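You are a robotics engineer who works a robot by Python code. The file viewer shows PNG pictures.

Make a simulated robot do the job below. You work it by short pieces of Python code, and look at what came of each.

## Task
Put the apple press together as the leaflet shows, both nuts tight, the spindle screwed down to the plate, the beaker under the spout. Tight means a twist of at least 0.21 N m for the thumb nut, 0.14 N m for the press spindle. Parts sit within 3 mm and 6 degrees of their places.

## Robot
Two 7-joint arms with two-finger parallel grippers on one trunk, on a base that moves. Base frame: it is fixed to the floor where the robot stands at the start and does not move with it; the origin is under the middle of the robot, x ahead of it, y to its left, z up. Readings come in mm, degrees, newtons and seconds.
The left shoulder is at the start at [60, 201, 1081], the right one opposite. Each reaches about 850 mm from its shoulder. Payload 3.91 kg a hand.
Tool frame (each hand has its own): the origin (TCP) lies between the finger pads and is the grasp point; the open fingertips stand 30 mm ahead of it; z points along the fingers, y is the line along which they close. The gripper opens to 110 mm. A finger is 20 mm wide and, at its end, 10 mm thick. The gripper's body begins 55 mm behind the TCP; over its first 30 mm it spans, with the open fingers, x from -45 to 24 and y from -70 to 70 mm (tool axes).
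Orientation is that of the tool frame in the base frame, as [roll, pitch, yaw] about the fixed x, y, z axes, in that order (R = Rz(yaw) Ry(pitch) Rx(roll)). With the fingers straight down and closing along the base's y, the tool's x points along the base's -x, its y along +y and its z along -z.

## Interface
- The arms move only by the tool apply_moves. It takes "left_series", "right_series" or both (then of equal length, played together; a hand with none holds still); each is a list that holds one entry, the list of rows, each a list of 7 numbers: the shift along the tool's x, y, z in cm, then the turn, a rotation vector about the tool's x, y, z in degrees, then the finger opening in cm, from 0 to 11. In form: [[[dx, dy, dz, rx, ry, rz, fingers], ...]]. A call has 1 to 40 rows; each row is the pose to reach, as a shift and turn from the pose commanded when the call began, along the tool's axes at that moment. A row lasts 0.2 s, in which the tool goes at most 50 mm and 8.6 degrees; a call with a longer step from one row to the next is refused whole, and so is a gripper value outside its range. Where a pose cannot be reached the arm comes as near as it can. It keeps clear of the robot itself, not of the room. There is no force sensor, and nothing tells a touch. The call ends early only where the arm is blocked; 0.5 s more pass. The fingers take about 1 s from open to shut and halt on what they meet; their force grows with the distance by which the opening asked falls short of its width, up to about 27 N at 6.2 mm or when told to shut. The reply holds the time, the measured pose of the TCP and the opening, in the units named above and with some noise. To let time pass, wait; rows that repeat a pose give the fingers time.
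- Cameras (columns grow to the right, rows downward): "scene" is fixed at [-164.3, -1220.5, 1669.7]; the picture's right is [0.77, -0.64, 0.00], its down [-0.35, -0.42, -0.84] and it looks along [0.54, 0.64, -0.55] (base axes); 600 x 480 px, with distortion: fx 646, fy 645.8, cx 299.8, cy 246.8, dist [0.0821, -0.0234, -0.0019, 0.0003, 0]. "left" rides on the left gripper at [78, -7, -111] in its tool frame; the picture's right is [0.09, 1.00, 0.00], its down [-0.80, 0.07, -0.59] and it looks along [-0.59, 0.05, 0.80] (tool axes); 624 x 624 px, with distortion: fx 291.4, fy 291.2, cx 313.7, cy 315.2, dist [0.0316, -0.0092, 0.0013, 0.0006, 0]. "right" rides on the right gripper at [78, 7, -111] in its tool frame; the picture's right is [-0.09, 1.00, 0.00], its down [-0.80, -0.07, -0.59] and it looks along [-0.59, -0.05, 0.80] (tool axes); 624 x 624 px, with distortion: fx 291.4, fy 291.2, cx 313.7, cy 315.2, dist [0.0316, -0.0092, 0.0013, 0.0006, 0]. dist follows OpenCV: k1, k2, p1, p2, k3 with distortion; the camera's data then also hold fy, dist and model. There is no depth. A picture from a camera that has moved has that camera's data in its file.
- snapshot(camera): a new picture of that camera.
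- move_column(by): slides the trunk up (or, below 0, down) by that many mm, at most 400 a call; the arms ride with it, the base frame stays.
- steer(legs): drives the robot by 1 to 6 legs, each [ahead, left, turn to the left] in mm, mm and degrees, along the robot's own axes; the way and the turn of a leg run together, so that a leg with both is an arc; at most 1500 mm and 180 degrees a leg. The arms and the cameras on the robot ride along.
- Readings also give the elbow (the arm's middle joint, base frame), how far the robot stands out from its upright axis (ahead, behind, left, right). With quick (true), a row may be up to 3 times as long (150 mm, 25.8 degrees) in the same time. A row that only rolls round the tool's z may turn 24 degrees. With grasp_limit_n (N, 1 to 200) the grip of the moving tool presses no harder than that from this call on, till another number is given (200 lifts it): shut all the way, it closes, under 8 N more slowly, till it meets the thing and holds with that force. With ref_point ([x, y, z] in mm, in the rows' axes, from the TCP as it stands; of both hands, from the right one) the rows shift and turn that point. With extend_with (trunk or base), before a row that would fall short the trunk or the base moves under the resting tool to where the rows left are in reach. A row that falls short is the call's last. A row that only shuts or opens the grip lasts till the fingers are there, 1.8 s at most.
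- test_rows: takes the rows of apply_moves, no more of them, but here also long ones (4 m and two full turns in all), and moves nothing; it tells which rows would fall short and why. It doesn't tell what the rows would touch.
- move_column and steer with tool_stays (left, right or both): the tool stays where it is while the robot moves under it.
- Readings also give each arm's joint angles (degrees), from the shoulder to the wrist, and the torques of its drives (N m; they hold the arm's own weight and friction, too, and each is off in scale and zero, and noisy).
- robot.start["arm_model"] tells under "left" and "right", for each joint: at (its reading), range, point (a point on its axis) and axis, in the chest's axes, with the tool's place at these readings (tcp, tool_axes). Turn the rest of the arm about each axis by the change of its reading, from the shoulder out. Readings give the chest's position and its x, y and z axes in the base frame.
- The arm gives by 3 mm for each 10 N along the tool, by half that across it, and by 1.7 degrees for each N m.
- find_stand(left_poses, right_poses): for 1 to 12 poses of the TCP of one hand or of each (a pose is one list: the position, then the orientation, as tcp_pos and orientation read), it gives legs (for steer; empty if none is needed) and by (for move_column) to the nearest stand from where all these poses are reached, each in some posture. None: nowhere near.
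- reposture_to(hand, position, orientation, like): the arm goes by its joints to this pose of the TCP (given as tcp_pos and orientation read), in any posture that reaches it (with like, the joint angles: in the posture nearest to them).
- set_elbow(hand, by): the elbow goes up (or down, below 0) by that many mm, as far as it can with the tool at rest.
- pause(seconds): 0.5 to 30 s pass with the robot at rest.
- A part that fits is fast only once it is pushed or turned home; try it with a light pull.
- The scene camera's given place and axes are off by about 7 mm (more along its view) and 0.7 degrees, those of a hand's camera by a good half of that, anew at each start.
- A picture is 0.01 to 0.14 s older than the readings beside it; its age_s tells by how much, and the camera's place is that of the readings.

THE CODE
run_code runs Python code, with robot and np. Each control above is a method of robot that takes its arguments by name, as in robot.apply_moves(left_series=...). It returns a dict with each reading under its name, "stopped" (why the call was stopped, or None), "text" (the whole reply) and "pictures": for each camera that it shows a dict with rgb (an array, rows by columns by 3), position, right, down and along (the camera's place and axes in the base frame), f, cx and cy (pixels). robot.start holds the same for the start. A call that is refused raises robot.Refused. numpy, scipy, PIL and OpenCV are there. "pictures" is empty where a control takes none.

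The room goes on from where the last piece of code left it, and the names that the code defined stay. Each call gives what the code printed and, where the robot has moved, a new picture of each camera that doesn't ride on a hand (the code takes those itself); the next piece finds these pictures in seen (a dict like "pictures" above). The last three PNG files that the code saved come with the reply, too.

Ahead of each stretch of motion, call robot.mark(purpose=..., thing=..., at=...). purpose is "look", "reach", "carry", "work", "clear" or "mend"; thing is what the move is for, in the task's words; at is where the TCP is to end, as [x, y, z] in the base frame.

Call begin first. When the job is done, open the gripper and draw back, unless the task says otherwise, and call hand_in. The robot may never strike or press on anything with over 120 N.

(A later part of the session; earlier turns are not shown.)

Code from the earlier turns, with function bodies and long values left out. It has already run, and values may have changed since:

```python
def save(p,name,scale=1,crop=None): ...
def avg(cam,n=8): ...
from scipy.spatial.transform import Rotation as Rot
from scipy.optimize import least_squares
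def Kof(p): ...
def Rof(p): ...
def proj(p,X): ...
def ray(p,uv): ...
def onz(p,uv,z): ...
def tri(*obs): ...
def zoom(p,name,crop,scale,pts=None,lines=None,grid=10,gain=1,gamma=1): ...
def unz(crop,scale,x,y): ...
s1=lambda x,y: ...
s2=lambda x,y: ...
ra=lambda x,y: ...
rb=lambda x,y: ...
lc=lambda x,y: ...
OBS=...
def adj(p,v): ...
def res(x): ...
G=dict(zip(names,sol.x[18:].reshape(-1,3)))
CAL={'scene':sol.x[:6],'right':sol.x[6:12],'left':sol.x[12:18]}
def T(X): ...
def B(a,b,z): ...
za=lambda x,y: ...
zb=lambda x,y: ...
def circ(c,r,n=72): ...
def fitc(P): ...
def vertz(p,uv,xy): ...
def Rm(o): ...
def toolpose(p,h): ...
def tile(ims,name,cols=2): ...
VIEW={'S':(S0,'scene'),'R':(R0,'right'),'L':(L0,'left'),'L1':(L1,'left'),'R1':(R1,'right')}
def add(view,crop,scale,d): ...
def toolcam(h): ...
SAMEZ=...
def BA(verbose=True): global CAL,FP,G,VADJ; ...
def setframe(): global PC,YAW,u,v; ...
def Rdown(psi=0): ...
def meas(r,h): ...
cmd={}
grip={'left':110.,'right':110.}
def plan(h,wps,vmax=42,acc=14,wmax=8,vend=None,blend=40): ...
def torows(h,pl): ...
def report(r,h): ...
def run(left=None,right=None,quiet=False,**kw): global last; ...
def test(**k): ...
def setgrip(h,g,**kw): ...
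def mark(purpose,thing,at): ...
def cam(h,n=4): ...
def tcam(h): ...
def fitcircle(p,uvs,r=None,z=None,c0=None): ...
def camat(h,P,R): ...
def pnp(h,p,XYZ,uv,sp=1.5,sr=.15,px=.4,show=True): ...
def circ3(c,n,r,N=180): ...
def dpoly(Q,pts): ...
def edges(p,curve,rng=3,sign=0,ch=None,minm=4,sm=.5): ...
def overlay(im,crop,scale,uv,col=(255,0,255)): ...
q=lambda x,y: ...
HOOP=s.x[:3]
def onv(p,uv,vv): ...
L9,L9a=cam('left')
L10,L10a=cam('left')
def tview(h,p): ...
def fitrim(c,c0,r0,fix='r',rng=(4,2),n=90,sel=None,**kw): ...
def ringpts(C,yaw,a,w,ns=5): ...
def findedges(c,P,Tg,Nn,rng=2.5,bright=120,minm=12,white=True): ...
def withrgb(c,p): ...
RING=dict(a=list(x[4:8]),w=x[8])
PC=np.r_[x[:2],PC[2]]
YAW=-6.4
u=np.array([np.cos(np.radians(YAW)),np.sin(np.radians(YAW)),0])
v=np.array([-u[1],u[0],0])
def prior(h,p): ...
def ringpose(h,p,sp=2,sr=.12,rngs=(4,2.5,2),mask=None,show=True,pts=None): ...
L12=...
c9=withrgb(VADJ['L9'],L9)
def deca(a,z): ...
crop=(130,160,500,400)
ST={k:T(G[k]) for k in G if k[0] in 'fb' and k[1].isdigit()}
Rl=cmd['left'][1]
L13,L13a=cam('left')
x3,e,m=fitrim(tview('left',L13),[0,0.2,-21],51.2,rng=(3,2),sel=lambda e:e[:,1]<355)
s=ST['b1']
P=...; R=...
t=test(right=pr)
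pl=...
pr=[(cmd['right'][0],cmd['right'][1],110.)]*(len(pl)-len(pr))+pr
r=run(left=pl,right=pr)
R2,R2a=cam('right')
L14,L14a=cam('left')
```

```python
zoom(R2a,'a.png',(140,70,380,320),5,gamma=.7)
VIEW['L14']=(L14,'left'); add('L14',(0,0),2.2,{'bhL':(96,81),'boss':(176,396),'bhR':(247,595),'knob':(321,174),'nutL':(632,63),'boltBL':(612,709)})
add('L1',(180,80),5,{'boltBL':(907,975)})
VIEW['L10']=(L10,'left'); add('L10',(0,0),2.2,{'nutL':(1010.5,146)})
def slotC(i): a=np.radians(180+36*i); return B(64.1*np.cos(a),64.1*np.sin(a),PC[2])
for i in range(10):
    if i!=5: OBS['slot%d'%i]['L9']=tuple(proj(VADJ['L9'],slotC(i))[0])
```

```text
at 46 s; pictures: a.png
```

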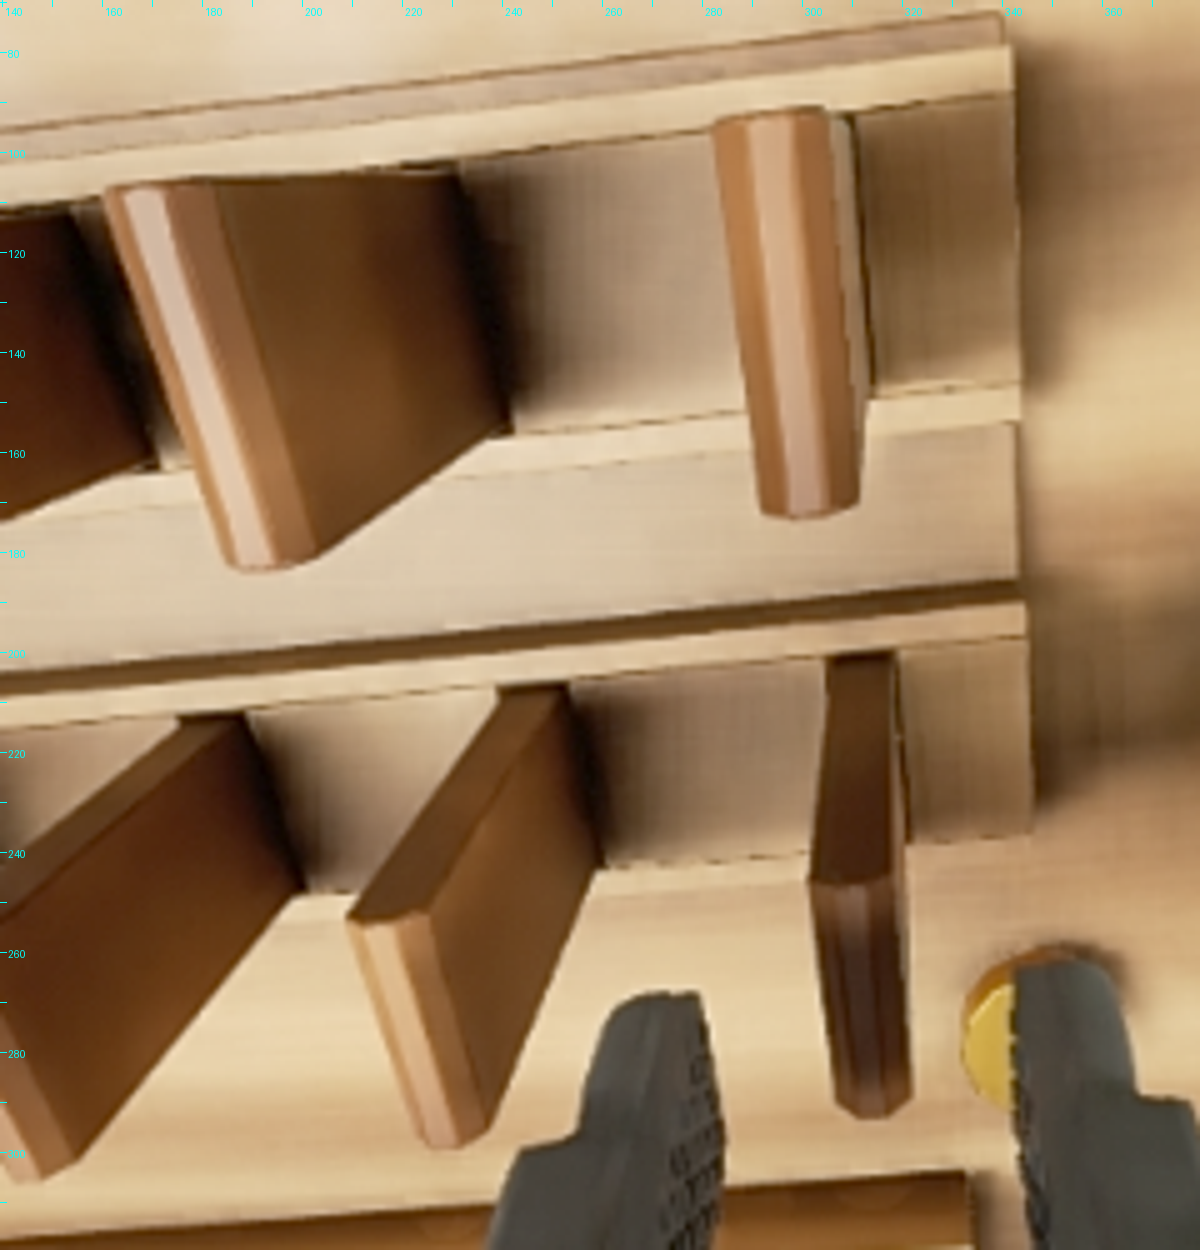

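```python
VIEW['R2']=(R2,'right'); q=lambda x,y:unz((140,70),5,x,y)
ends={'f1':((772,111),(803,518)),'f2':((145,184),(252,570)),'b1':((853,886),(873,1117)),'b2':((385,923),(441,1148))}
for k,(a,b) in ends.items():
    Q=onz(R2a,[q(*a),q(*b)],913.5); print(k,T(Q[0]),T(Q[1]),np.linalg.norm(Q[0]-Q[1])); OBS[k]['R2']=tuple(proj(R2a,Q.mean(0))[0])
add('R2',(0,0),2.2,{'boltFR':(953.5,453),'boltBR':(915,717),'tabR':(1277,70)})
SAMEZ.append(('boltBL','boltBR'))
def refit():
    global PC
    BA()
    c9=withrgb(VADJ['L9'],L9); zz=np.mean([G['slot%d'%i][2] for i in range(10)]); x=np.r_[PC[:2],YAW]
    for it in range(2):
        P_,Tg,Nn,idx=ringpts([x[0],x[1],zz],x[2],RING['a'],RING['w']); E,n,ok=findedges(c9,P_,Tg,Nn,rng=2.5)
        s=least_squares(lambda y:((proj(c9,ringpts([y[0],y[1],zz],y[2],RING['a'],RING['w'])[0])-E)*n).sum(1)[ok],x,loss='cauchy',f_scale=.3); x=s.x
    print('ring',x,zz,'old',PC,np.median(np.abs(s.fun))); PC=np.r_[x[:2],zz]
refit()
for k in G: 
    if not k.startswith('slot'): print(k,T(G[k]))
c=tview('right',R2); zt=958.3-G['b1'][2]
Q=onz(c,[q(853,886),q(873,1117)],zt); print('b1 in tool',Q,Q.mean(0))
print('thick',np.linalg.norm(np.diff(onz(c,[q(714,124),q(832,115)],zt+2.5),axis=0)),np.linalg.norm(np.diff(onz(c,[q(808,880),q(899,876)],zt+2.5),axis=0)))
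```

```text
f1 [-149.64 -221.91  913.5 ] [-118.42 -223.17  913.5 ] 31.246955764444138
f2 [-149.69 -276.9   913.5 ] [-118.71 -278.64  913.5 ] 31.031139282119916
b1 [ -80.17 -222.22  913.5 ] [ -49.26 -222.89  913.5 ] 30.915382584293162
b2 [ -80.55 -276.64  913.5 ] [ -49.57 -278.6   913.5 ] 31.0373670637882
cost 100.65762403552213 471 FP [-0.31  1.03 -0.84]
{'scene': array([-5.84,  2.48, -9.42, -0.02, -0.78, -0.52]), 'right': array([ 2.32, -1.8 , -2.48,  0.07,  0.52,  0.12]), 'left': array([ 3.07, -0.86,  3.09, -0.3 ,  0.28,  0.65])}
{'S': array([-0.,  0., -0., -0., -0., -0.]), 'R': array([-0.17,  0.05, -0.36,  0.02,  0.04,  0.02]), 'L': array([-0.55,  0.19, -0.11,  0.08,  0.06, -0.06]), 'L1': array([ 0.19,  1.61, -0.14,  0.01, -0.04,  0.06]), 'R1': array([ 0.37, -0.39,  0.06, -0.08,  0.02,  0.06]), 'L2': array([-0.89,  0.13,  0.16,  0.  ,  0.06,  0.04]), 'L4': array([-0.87, -0.32,  0.26, -0.03,  0.06,  0.01]), 'L7': array([-0.03, -0.25, -0.21, -0.03, -0.  ,  0.01]), 'L9': array([ 0.51,  0.21,  0.24,  0.03, -0.06,  0.02]), 'L14': array([ 0.12, -0.01, -0.36, -0.01,  0.04, -0.05]), 'L10': array([ 0.62, -0.07, -0.35, -0.02, -0.04, -0.03]), 'R2': array([ 0.22, -1.09,  0.59,  0.01, -0.05, -0.03])}
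 out R slot3 [-1.5  -0.36]
 out L1 slot1 [0.97 0.12]
 out L1 b1 [-0.31  0.95]
 out R1 tabL [-0.84 -0.04]
ring [ 631.96 -337.9    -6.42] 911.5169544642227 old [ 632.8  -337.83  910.23] 0.20030060636483552
bhL [-146.42  416.65  816.21]
bhR [-157.56  186.96  816.19]
boss [-152.26  301.96  825.29]
knob [-51.95 396.2  843.57]
nutL [ 65.52 442.99 815.73]
beaker [ -0.48 202.72 852.22]
boltFL [-65.03 119.83 813.02]
boltFR [ -64.94 -120.34  813.03]
tabL [-164.53   40.21  803.77]
tabR [-164.18  -39.72  803.64]
baseFL [-83.47 139.23 806.83]
seat [-128.68    0.28  809.12]
f2 [-134.62 -276.37  914.63]
f3 [-134.23 -329.39  914.5 ]
f4 [-134.47 -383.57  914.64]
f5 [-134.45 -438.49  914.65]
b4 [ -66.14 -383.6   914.5 ]
b5 [ -66.25 -437.89  914.57]
blue [ -55.65 -556.38  833.64]
postR [  -1.63 -115.49  912.82]
postL [ -1.05 114.73 912.82]
baseFR [ -83.31 -139.06  806.8 ]
topL [  -1.09  114.77 1051.75]
nutR [  -2.39 -194.28  815.69]
sl1 [  59.98 -239.96  929.24]
sl2 [  60.04 -310.12  929.35]
f1 [-134.52 -221.8   914.55]
b1 [ -65.97 -221.83  914.42]
b2 [ -66.28 -276.27  914.43]
b3 [ -66.15 -330.09  914.65]
sp [  61.06 -415.42  901.1 ]
boltBR [  65.16 -120.67  812.98]
topR [  -1.67 -115.43 1051.75]
boltBL [ 64.73 119.62 812.97]
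b1 in tool [[ 14.04  -0.07  43.88]
 [-16.87  -0.59  43.88]] [-1.42 -0.33 43.88]
thick 10.165595544668353 10.454171385107092
at 46 s; pictures: none, as the robot has not moved
```

```python
ST={k:T(G[k]) for k in ST}
r=run(right=plan('right',[dict(p=B(-65.2,-222.0,928.5),g=24)],vmax=16))
r=setgrip('right',0)
R3,R3a=cam('right')
sc=T(slotC(5))
pr=plan('right',[dict(p=B(-65.2,-222,975),b=18,v=30),dict(p=B(15,-205,1050),R=Rdown(35),b=50),dict(p=B(80,-110,1068),R=Rdown(75),b=45),dict(p=B(sc[0]+3,sc[1]-3,1066),R=Rdown(90),b=8),dict(p=B(sc[0],sc[1],1044),v=12)],wmax=8.3)
for P,R,g in pr: print(T(P),round(g))
t=test(right=pr)
zoom(R3a,'a.png',(230,150,400,380),5,gamma=.7)
```

```text
rows 3 clock 47.0
right T=[ -66.04 -223.65  929.  ] psi=0.1 err=[-0.84 -1.65  0.5 ] rot=[-0.   0.2  0.1] grip=23.6 q=[15.2, 25.4, 16.5, 117.8, -39.9, 45.1, 29.9] tq=[-4.41, -16.42, 2.88, -3.35, -0.01, 0.06, -0.02]
rows 1 clock 47.8
right T=[ -66.28 -223.28  928.7 ] psi=0.1 err=[-1.08 -1.28  0.2 ] rot=[-0.   0.2  0.1] grip=9.0 q=[15.2, 25.5, 16.5, 117.9, -39.9, 45.2, 30.0] tq=[-5.02, -15.63, 2.71, -3.63, 0.01, 0.08, 0.0]
[ -65.2  -222.    941.97] 0
[ -63.87 -221.72  967.9 ] 0
[ -50.93 -218.98  988.34] 0
[ -32.26 -215.02 1005.8 ] 0
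[ -13.68 -210.7  1022.98] 0
[   4.01 -202.75 1037.3 ] 0
[  19.89 -190.99 1047.74] 0
[  34.19 -175.9  1054.76] 0
[  47.62 -157.32 1059.03] 0
[  60.43 -137.85 1062.59] 0
[  69.64 -117.44 1065.23] 0
[  74.86  -93.83 1066.87] 0
[  73.69  -57.69 1067.02] 0
[  69.72  -24.71 1066.41] 0
[  67.22   -5.44 1064.63] 0
[  65.48   -1.38 1054.09] 0
[  64.1    0.  1044. ] 0
every row is in reach
at 48 s; pictures: scene, a.png
```

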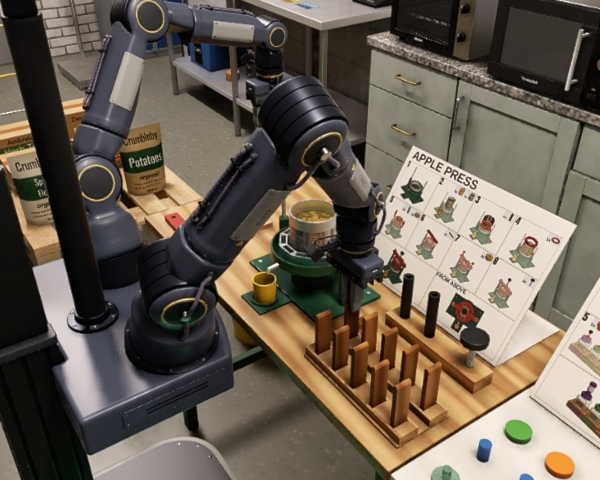

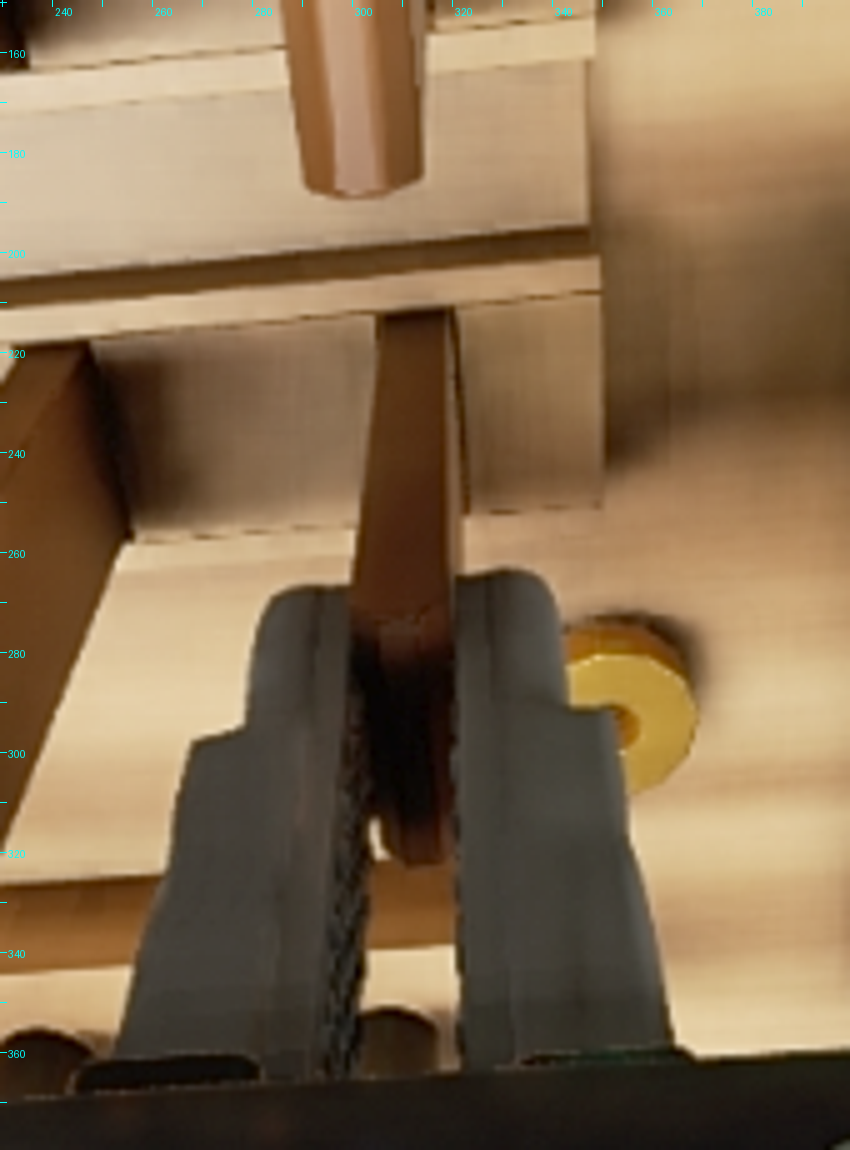

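```python
mark("carry","stave",B(sc[0],sc[1],1016))
r=run(right=pr)
R4,R4a=cam('right'); print(T(toolpose(R4,'right')[0]))
S3=avg('scene',8); S3a=adj(S3,CAL['scene'])
zoom(R4a,'a.png',(130,80,500,380),3.5,grid=20,pts=[slotC(i) for i in range(10)])
zoom(R4a,'b.png',(280,185,350,285),11,gamma=.7)
```

```text
rows 17 clock 51.9
right T=[  63.13   -0.87 1040.7 ] psi=90.0 err=[-0.97 -0.87 -3.3 ] rot=[-0.1  0.3 -0. ] grip=9.0 q=[-7.4, 50.7, 37.0, 72.4, -44.4, 81.7, -40.4] tq=[-7.29, -23.63, 4.22, -4.26, -0.09, -0.06, 0.02]
[  64.01   -0.92 1041.89]
at 52 s; pictures: scene, a.png, b.png
```

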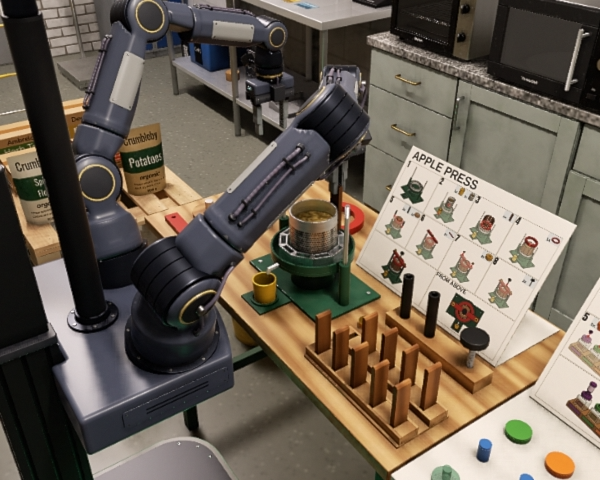

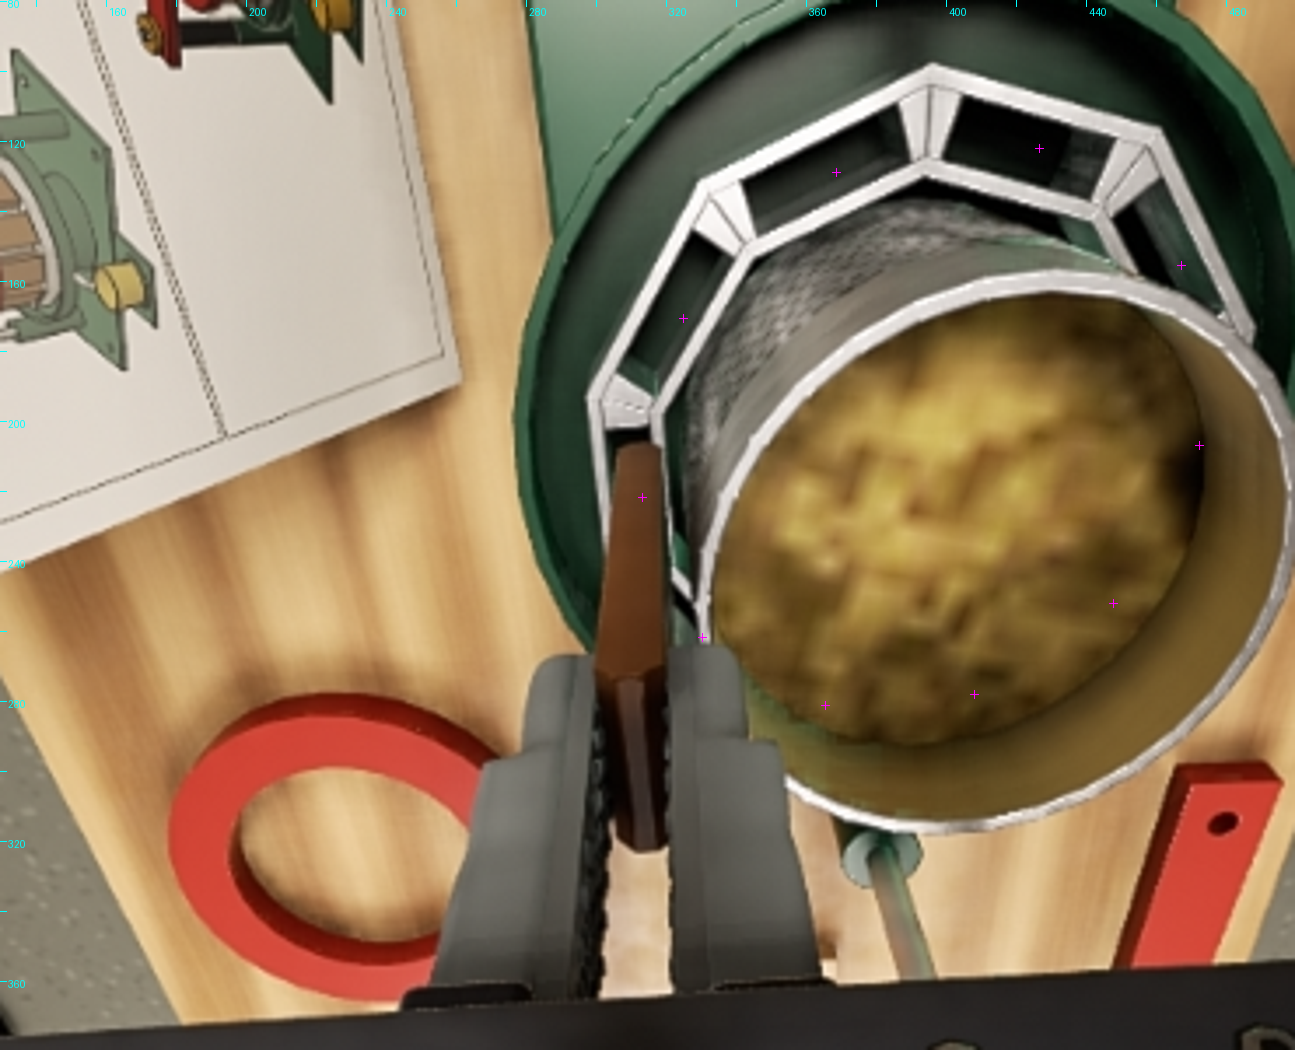

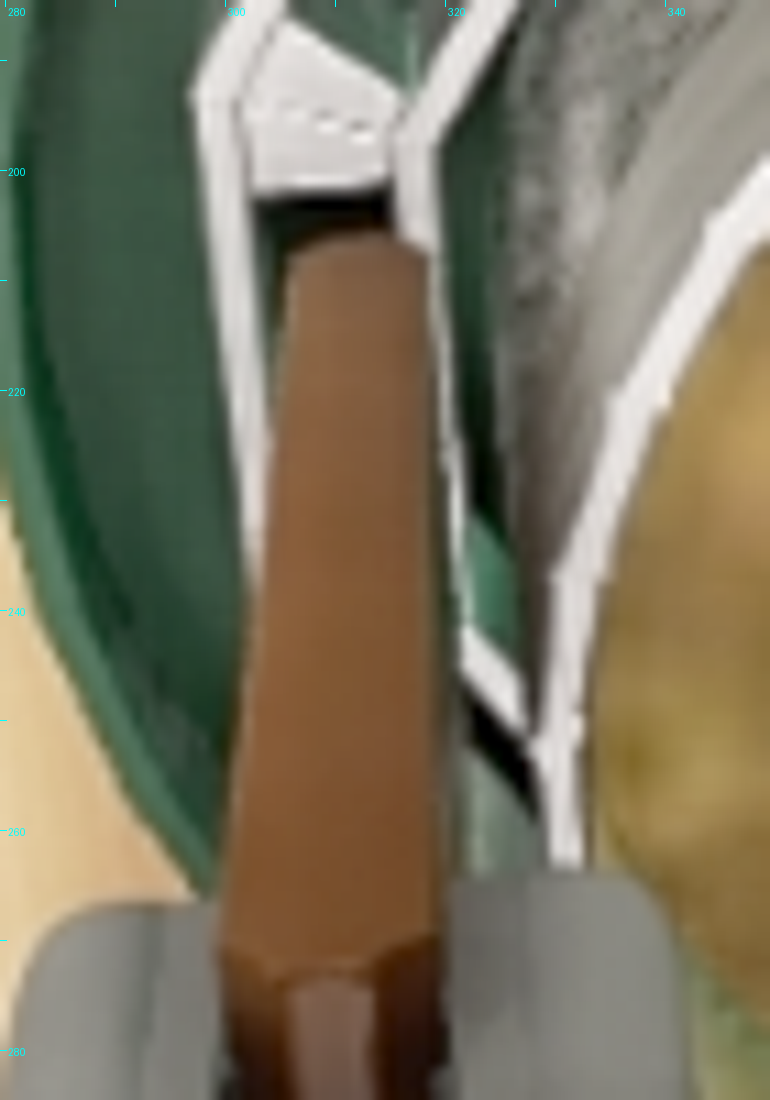

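```python
P,R,c4,E=ringpose('right',R4,rngs=(4,3,2),mask=lambda c,P_,idx,E:np.isin(idx[:,0],[2,3,4])|((idx[:,0]==5)&(E[:,1]<205))|((idx[:,0]==1)&(idx[:,1]>=2)))
tc=tview('right',R4); q=lambda x,y:unz((280,185),11,x,y)
topn=q(331,971); topf=unz((130,80),3.5,642,852); botn=q(358,230)
for zt in (12,13,14,15,16):
    Q=onz(tc,[topn,topf],zt); print(zt,Q[0],Q[1],np.linalg.norm(Q[0]-Q[1]))
for zb_ in (118,120,122,124,126,128): print(zb_,onz(tc,botn,zb_),T(P+R@onz(tc,botn,zb_)))
# the rack picture: foot of the visible face at the rack's top
print('rack top', T(vertz(VADJ['R2'],unz((140,70),5,861,654),B(-66-15.5,-221.8,0))))
pts=[P+R@np.array([a,b,z_]) for a in(-16.5,14.5) for b in(0,) for z_ in (14,124)]
zoom(S3a,'a.png',(315,170,365,245),12,pts=pts,gamma=.6)
crop=(280,90,480,260); overlay(zoom(c4,None,crop,5,pts=[slotC(i) for i in range(10)]),crop,5,E).save('b.png')
```

```text
ringpose [  61.91   -0.67 1042.92] minus cmd [-2.19 -0.67 -1.08] rot [-0.12  0.29 -0.01] n 97 med 0.49
12 [14.57  0.33 12.  ] [-15.9  -0.9  12. ] 30.495577470425996
13 [14.04  0.25 13.  ] [-16.68  -0.98  13.  ] 30.741661435946625
14 [13.5   0.18 14.  ] [-17.46  -1.06  14.  ] 30.987745401467237
15 [12.97  0.11 15.  ] [-18.24  -1.15  15.  ] 31.233829366987866
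16 [12.44  0.03 16.  ] [-19.02  -1.23  16.  ] 31.479913332508495
118 [ 15.49   0.19 118.  ] [ 61.12 -16.41 924.95]
120 [ 14.92   0.11 120.  ] [ 61.19 -15.85 922.95]
122 [ 14.35   0.03 122.  ] [ 61.26 -15.28 920.95]
124 [ 13.78  -0.05 124.  ] [ 61.33 -14.72 918.95]
126 [ 13.22  -0.13 126.  ] [ 61.4  -14.16 916.95]
128 [ 12.65  -0.21 128.  ] [ 61.47 -13.6  914.95]
rack top [ -81.52 -221.93  821.04]
at 52 s; pictures: a.png, b.png
```

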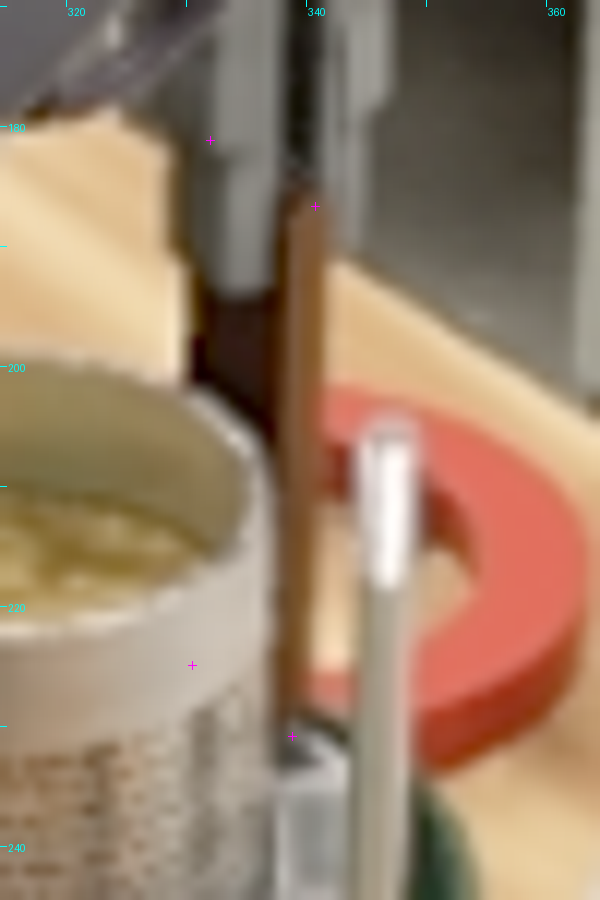

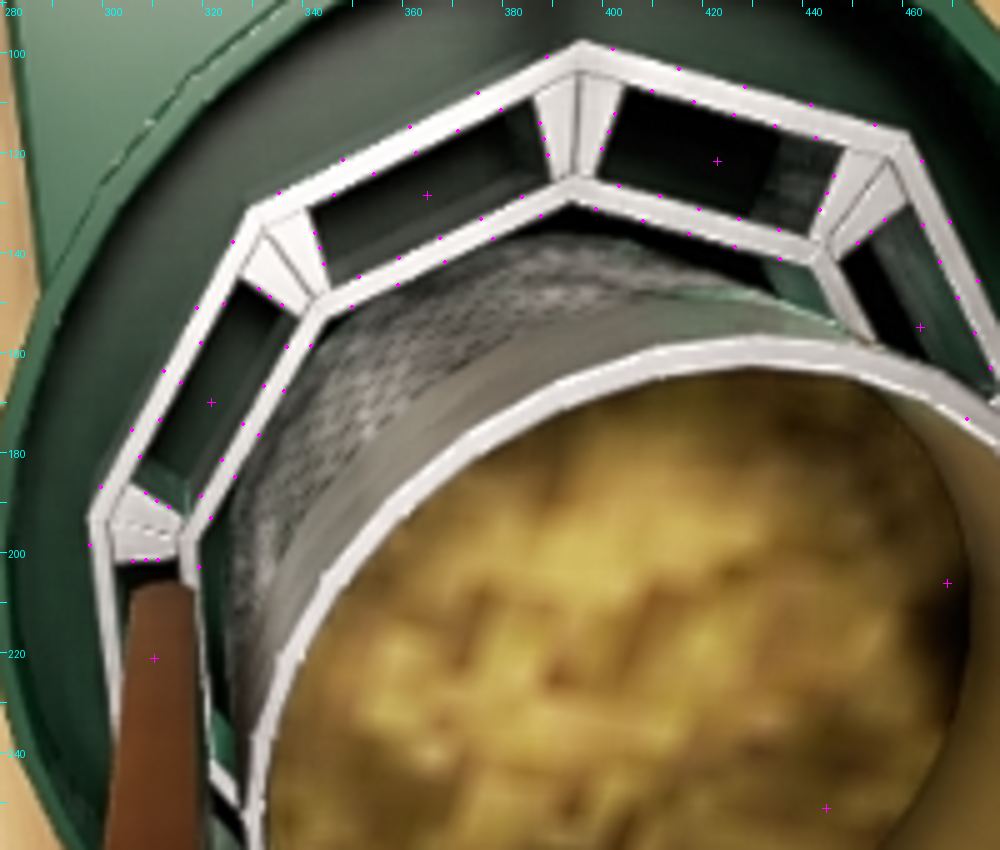

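```python
def ringpose(h,p,sp=2.5,sr=.12,rngs=(4,2.5,2),mask=None,show=True,pts=None):
    P0,R0_=prior(h,p); P_,Tg,Nn,idx=ringpts(PC,YAW,RING['a'],RING['w']); x=np.zeros(7)
    mk=lambda x:camat(h,P0+x[:3],Rot.from_rotvec(np.radians(x[3:6])).as_matrix()@R0_)
    for g in rngs:
        c=withrgb(mk(x),p); E,n,ok=findedges(c,P_,Tg,Nn,rng=g)
        if mask is not None: ok&=mask(c,P_,idx,E)
        def f(y):
            c_=mk(y); r_=[(((proj(c_,P_[ok])-E[ok])*n[ok]).sum(1)+y[6])/.4,y[:3]/sp,y[3:6]/sr,[y[6]/.5]]
            if pts: r_.append(((proj(c_,[a for a,b in pts])-np.array([b for a,b in pts]))/.3).ravel())
            return np.concatenate(r_)
        s=least_squares(f,x,loss='cauchy',f_scale=1.); x=s.x
    P=P0+x[:3]; R=Rot.from_rotvec(np.radians(x[3:6])).as_matrix()@R0_; d=P-cmd[h][0]; e=np.degrees(Rot.from_matrix(R@cmd[h][1].T).as_rotvec())
    if show: print('ringpose',T(P),'minus cmd',np.array([d@u,d@v,d[2]]),'rot',np.array([e@u,e@v,e[2]]),'n',ok.sum(),'med',round(np.median(np.abs(s.fun[:ok.sum()]))*.4,2),'bloom',round(x[6],2))
    return P,R,withrgb(mk(x),p),E[ok]
P,R,c4,E=ringpose('right',R4,rngs=(4,3,2),mask=lambda c,P_,idx,E:np.isin(idx[:,0],[2,3,4])|((idx[:,0]==5)&(E[:,1]<205))|((idx[:,0]==1)&(idx[:,1]>=2)))
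for zb_ in (122,124,126): print(zb_,T(P+R@onz(tc,botn,zb_)))
c2=VADJ['R2']; q2=lambda x,y:unz((140,70),5,x,y)
a=onz(c2,q2(600,638),821); print(T(a),T(vertz(c2,q2(600,615),a)))
a=onz(c2,q2(1025,601),821); print(T(a),T(vertz(c2,q2(1019,578),a)))
a=onz(VADJ['S'],s2(836,968),821); print(T(a),T(vertz(VADJ['S'],s2(835,1000),a)))
print('slot edges',[T(x) for x in onz(c4,[q(253,205),q(390,197),q(320,193)],PC[2])])
print('stave width at foot',[T(P+R@x) for x in onz(tc,[q(290,265),q(428,255)],121)])
x,e,m=fitrim(c4,B(0,0,985),51.2,fix='r',rng=(4,2),sel=lambda e:(e[:,0]>345)); print('bag',T(x[:3]),m)
```

```text
ringpose [  62.     -0.72 1042.79] minus cmd [-2.1  -0.72 -1.21] rot [-0.12  0.3   0.05] n 97 med 0.1 bloom 0.51
122 [ 61.35 -15.33 920.82]
124 [ 61.42 -14.76 918.82]
126 [ 61.49 -14.2  916.82]
[ -87.93 -264.04  821.  ] [ -89.19 -265.38  810.99]
[ -87.08 -194.95  821.  ] [ -87.13 -194.81  805.53]
[ -88.66 -465.67  821.  ] [ -88.02 -466.46  808.25]
slot edges [array([ 69.17, -15.16, 911.52]), array([ 59.12, -14.82, 911.52]), array([ 64.2 , -15.56, 911.52])]
stave width at foot [array([ 66.35, -13.64, 921.79]), array([ 56.54, -13.46, 921.84])]
bag [ -3.3    0.9  979.63] 0.7212280129481882
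at 52 s; pictures: none, as the robot has not moved
```

```python
def nudge(h,d,n=1,g=None,**kw):
    P0,R0_=cmd[h]; D=d[0]*u+d[1]*v+np.array([0,0,d[2]])
    return run(**{h:[(P0+D*(i+1)/n,R0_,grip[h] if g is None else g) for i in range(n)]},**kw)
m5=lambda c,P_,idx,E:np.isin(idx[:,0],[2,3,4])|((idx[:,0]==5)&(E[:,1]<205))|((idx[:,0]==1)&(idx[:,1]>=2))
r=nudge('right',(2.75,0,-6.5),2)
R5,R5a=cam('right')
P,R,c5,E=ringpose('right',R5,rngs=(4,3,2),mask=m5)
for zb_ in (122.3,): print(zb_,T(P+R@onz(tc,botn,zb_)))
zoom(R5a,'b.png',(280,185,350,285),11,gamma=.7)
```

```text
rows 2 clock 52.6
right T=[  66.84    0.15 1036.3 ] psi=90.0 err=[-0.01  0.15 -1.2 ] rot=[-0.1  0.2 -0. ] grip=9.0 q=[-7.4, 51.5, 36.7, 71.9, -44.7, 81.3, -40.6] tq=[-6.96, -22.92, 4.59, -4.52, -0.05, -0.02, -0.03]
ringpose [  65.83   -0.09 1037.25] minus cmd [-1.02 -0.09 -0.25] rot [-0.13  0.24 -0.01] n 96 med 0.06 bloom 0.54
122.3 [ 65.3  -14.65 914.99]
at 53 s; pictures: scene, b.png
```

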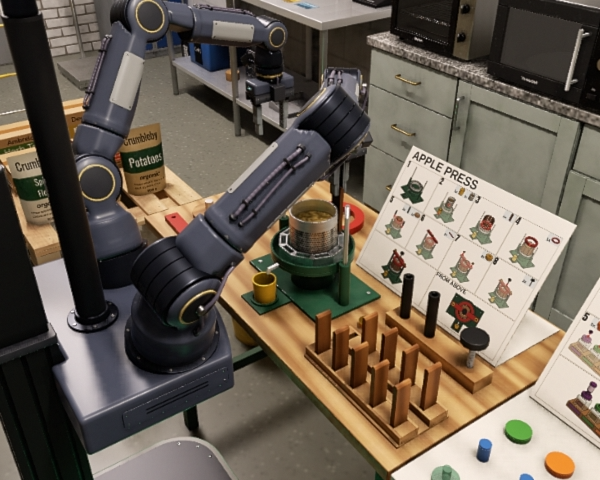

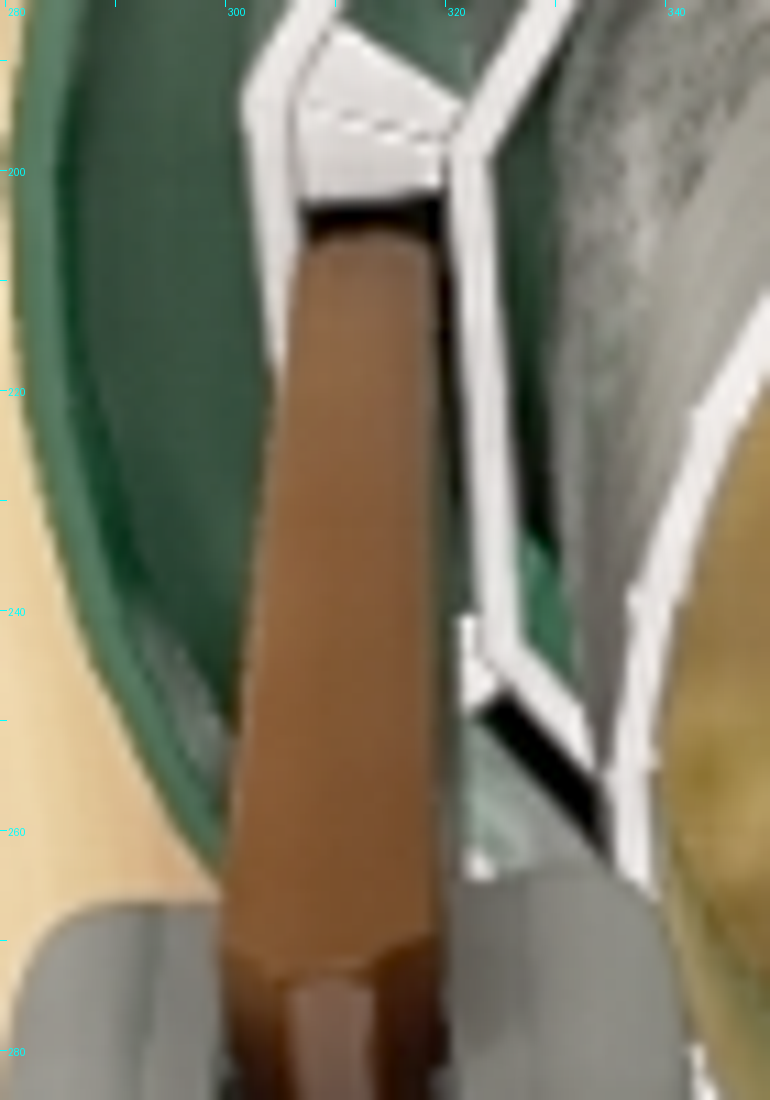

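```python
P0,R0_=cmd['right']
D=lambda a,b,c:a*u+b*v+np.array([0,0,c])
r=run(right=[(P0+D(-.6,-.5,-1.5),R0_,0),(P0+D(-.6,-.5,-5),R0_,0),(P0+D(-.6,-.5,-8.5),R0_,0)])
R6,R6a=cam('right')
P,R,c5,E=ringpose('right',R6,rngs=(4,3,2),mask=m5)
for zb_ in (122.3,): print(zb_,T(P+R@onz(tc,botn,zb_)))
zoom(R6a,'b.png',(280,185,350,285),11,gamma=.7)
```

```text
rows 3 clock 53.5
right T=[  67.9    -1.24 1028.4 ] psi=90.0 err=[ 1.65 -0.74 -0.6 ] rot=[-0.3  0.4 -0. ] grip=9.0 q=[-6.4, 52.4, 37.8, 72.5, -46.0, 80.9, -39.9] tq=[-6.77, -22.5, 4.34, -4.29, -0.14, -0.25, -0.02]
ringpose [  65.69   -0.35 1030.23] minus cmd [-0.56  0.15  1.23] rot [-0.25  0.34 -0.01] n 92 med 0.08 bloom 0.58
122.3 [ 64.94 -15.14 908.  ]
at 54 s; pictures: scene, b.png
```

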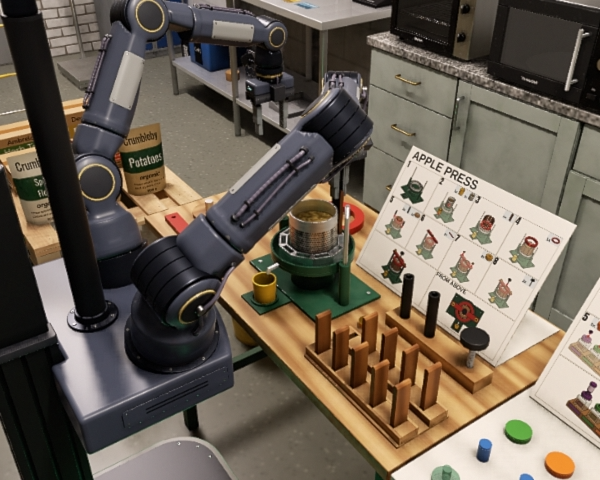

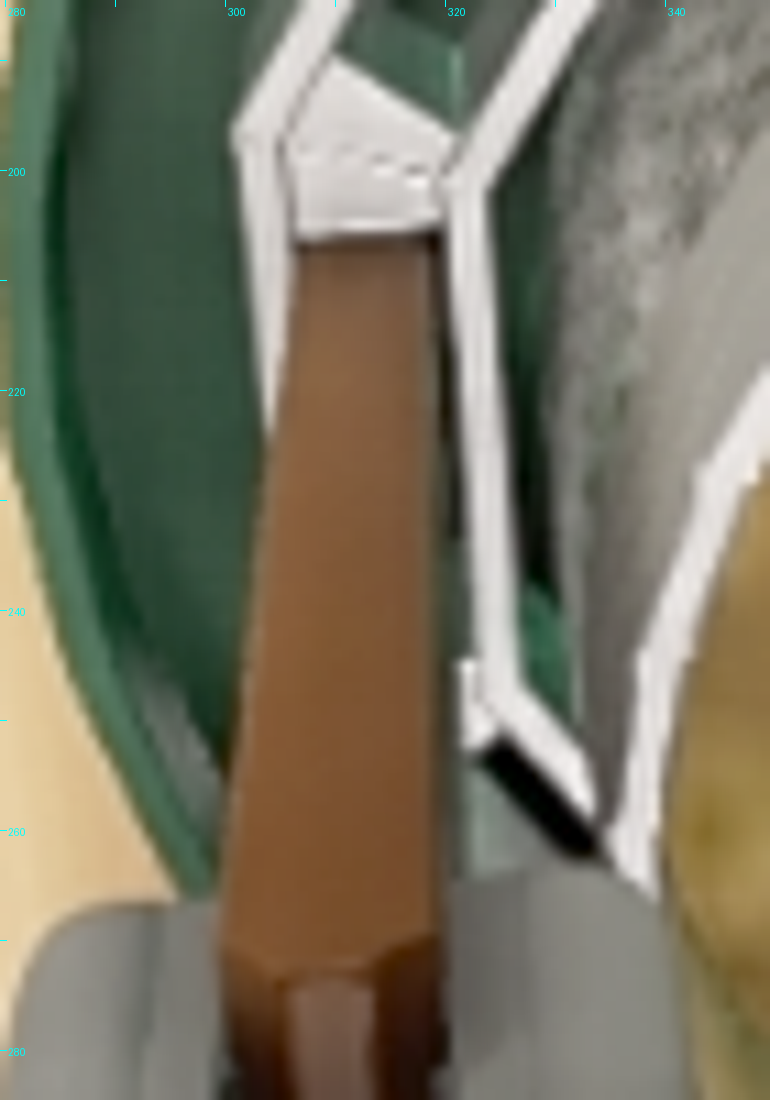

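```python
q5=lambda x,y:unz((130,80),3.5,x,y)
pts=[q5(*a) for a in [(697,620),(722,495),(790,388),(900,305),(1050,268),(1180,295),(1265,365),(1265,670),(1130,790),(950,833),(820,808)]]
cc,rr,m=fitcircle(c4,pts,r=51,c0=985); print(T(cc),m)
x,e,m=fitrim(c4,cc,51,fix='r',rng=(1.5,1.2),sel=lambda e:~((e[:,0]<355)&(e[:,1]>262))); print('bag',T(x[:3]),m); BAGP=x[:3]
zr=x[2]
dz=(zr+29.2+1.5)-P[2]; print(dz)
r=nudge('right',(-.3,0,dz-.5),3)
R7,R7a=cam('right')
P,R,c7r,E=ringpose('right',R7,rngs=(4,3,2),mask=m5)
zoom(R7a,'b.png',(270,185,370,330),8,gamma=.7)
```

```text
[  0.59  -2.07 989.7 ] 1.3381816206539199
bag [  0.57  -1.54 987.52] 0.15083684636365438
-12.010444453170066
rows 3 clock 54.4
right T=[  66.16   -1.84 1016.  ] psi=90.0 err=[ 0.21 -1.34 -0.49] rot=[-0.2  0.4 -0. ] grip=9.0 q=[-5.9, 53.1, 37.3, 73.7, -46.5, 79.0, -39.4] tq=[-6.61, -23.1, 4.76, -4.49, -0.18, -0.18, -0.02]
ringpose [  65.46   -0.47 1016.45] minus cmd [-0.49  0.03 -0.04] rot [-0.2   0.34 -0.01] n 91 med 0.08 bloom 0.62
at 54 s; pictures: scene, b.png
```

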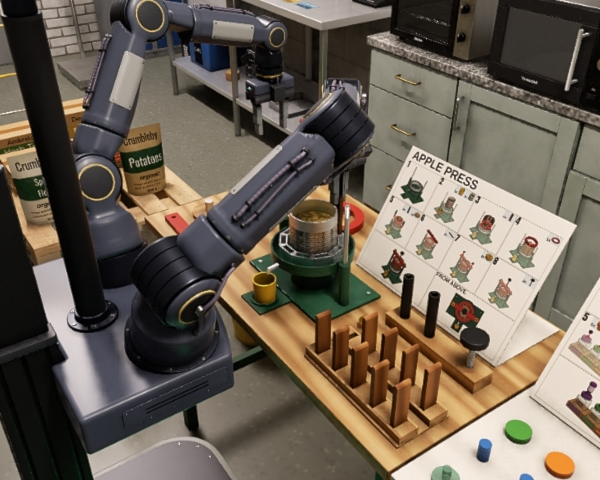

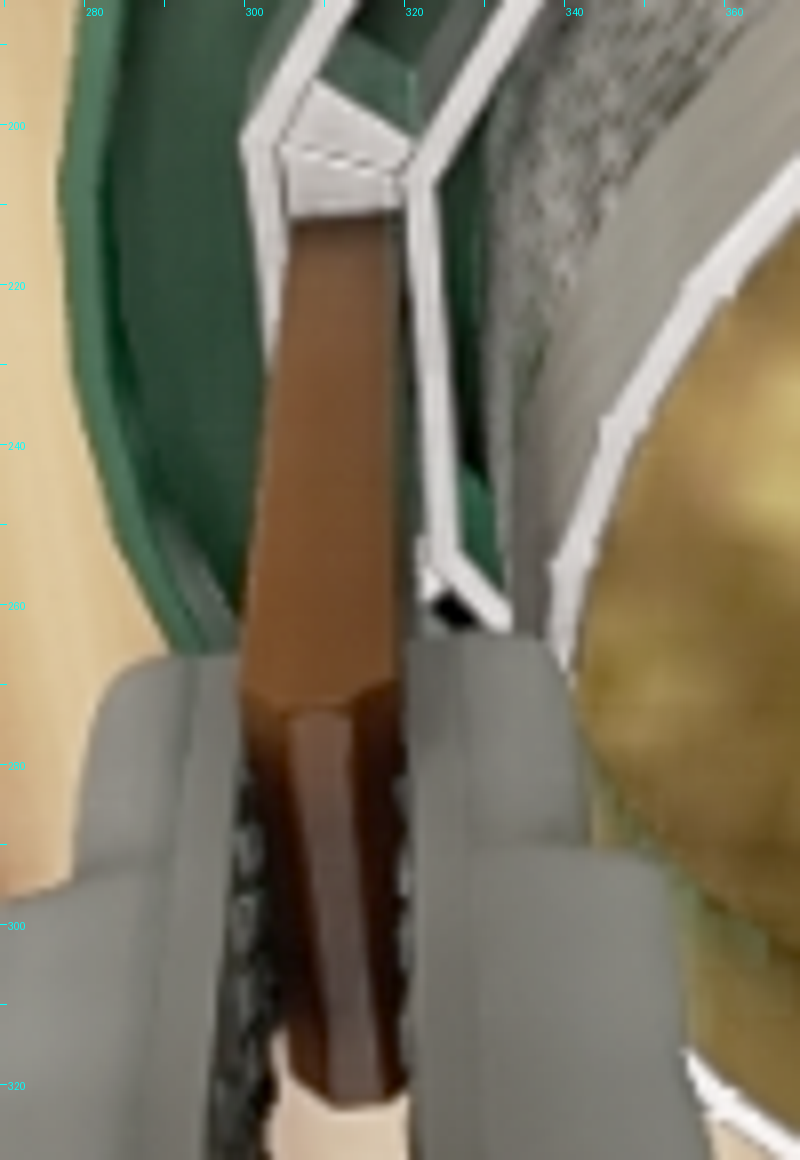

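```python
P0,R0_=cmd['right']
mark("clear","stave",B(64,0,1050))
r=run(right=[(P0+D(-.8,0,1.5),R0_,0),(P0+D(-.8,0,1.5),R0_,18)])
R8,R8a=cam('right')
P,R,c8,E=ringpose('right',R8,rngs=(4,3,2),mask=m5)
zoom(R8a,'b.png',(270,185,370,330),8,gamma=.7)
```

```text
rows 2 clock 55.4
right T=[  66.94    0.16 1016.9 ] psi=90.0 err=[ 1.79  0.66 -1.09] rot=[-0.2  0.4 -0. ] grip=18.0 q=[-6.0, 52.9, 37.3, 73.9, -46.4, 79.1, -39.3] tq=[-6.67, -22.76, 4.49, -3.94, -0.05, -0.07, 0.01]
ringpose [  64.49   -0.37 1017.33] minus cmd [-0.66  0.13 -0.66] rot [-0.18  0.39 -0.05] n 91 med 0.09 bloom 0.62
at 55 s; pictures: scene, b.png
```

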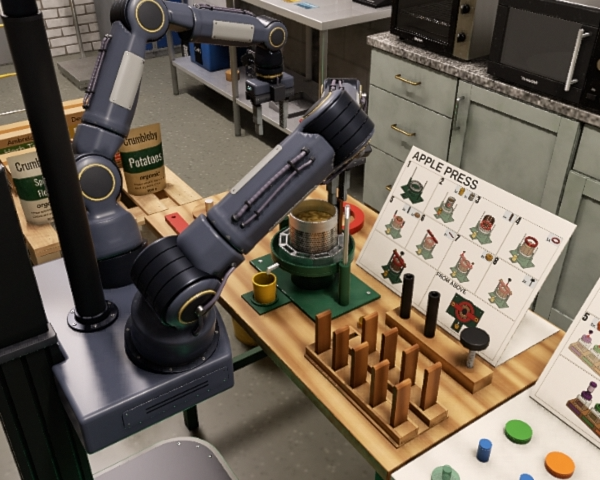

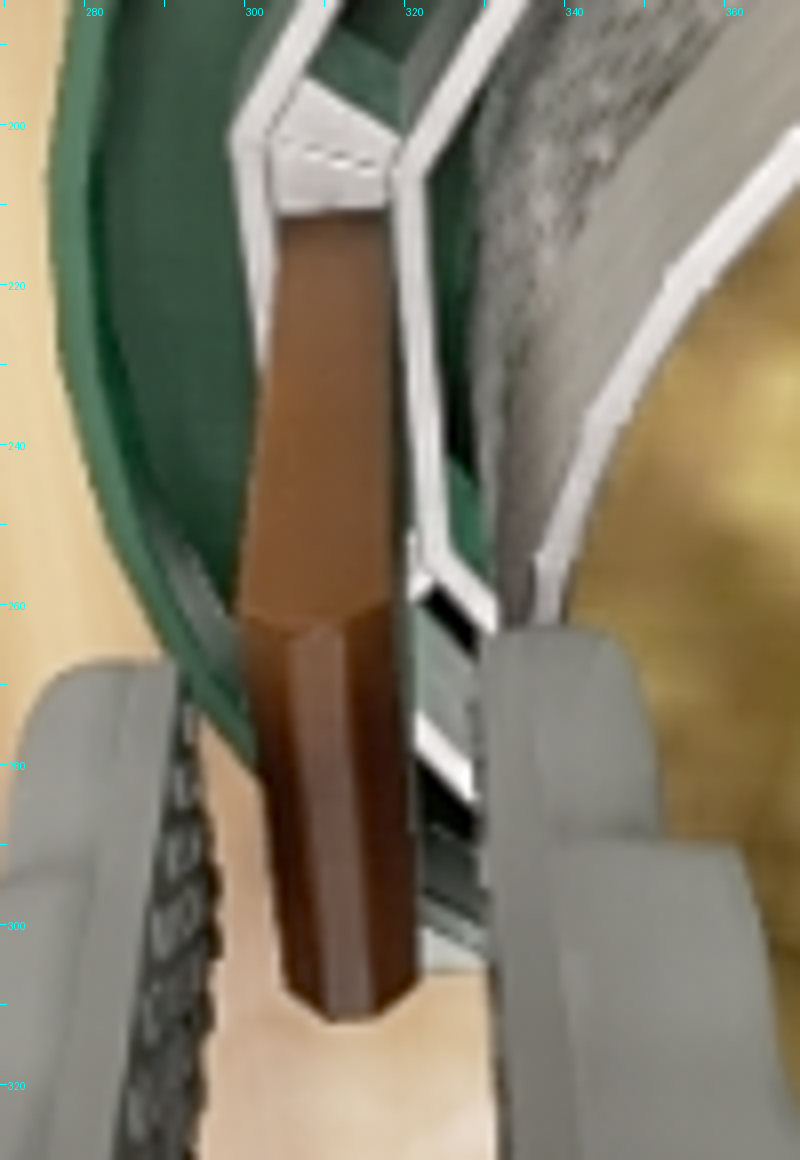

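```python
q=lambda x,y:unz((270,185),8,x,y)
for z_ in (990,992,994,996):
    Q=onz(c8,[q(313,622),q(349,1021)],z_); print(z_,T(Q[0]),T(Q[1]),np.linalg.norm(Q[0]-Q[1]))
```

```text
990 [ 64.98 -13.04 990.  ] [ 65.62  19.28 990.  ] 32.32619822133235
992 [ 64.84 -14.01 992.  ] [ 65.48  17.85 992.  ] 31.862974013578988
994 [ 64.71 -14.98 994.  ] [ 65.34  16.42 994.  ] 31.39974980582568
996 [ 64.58 -15.95 996.  ] [ 65.19  14.98 996.  ] 30.93652559807238
at 55 s; pictures: none, as the robot has not moved
```

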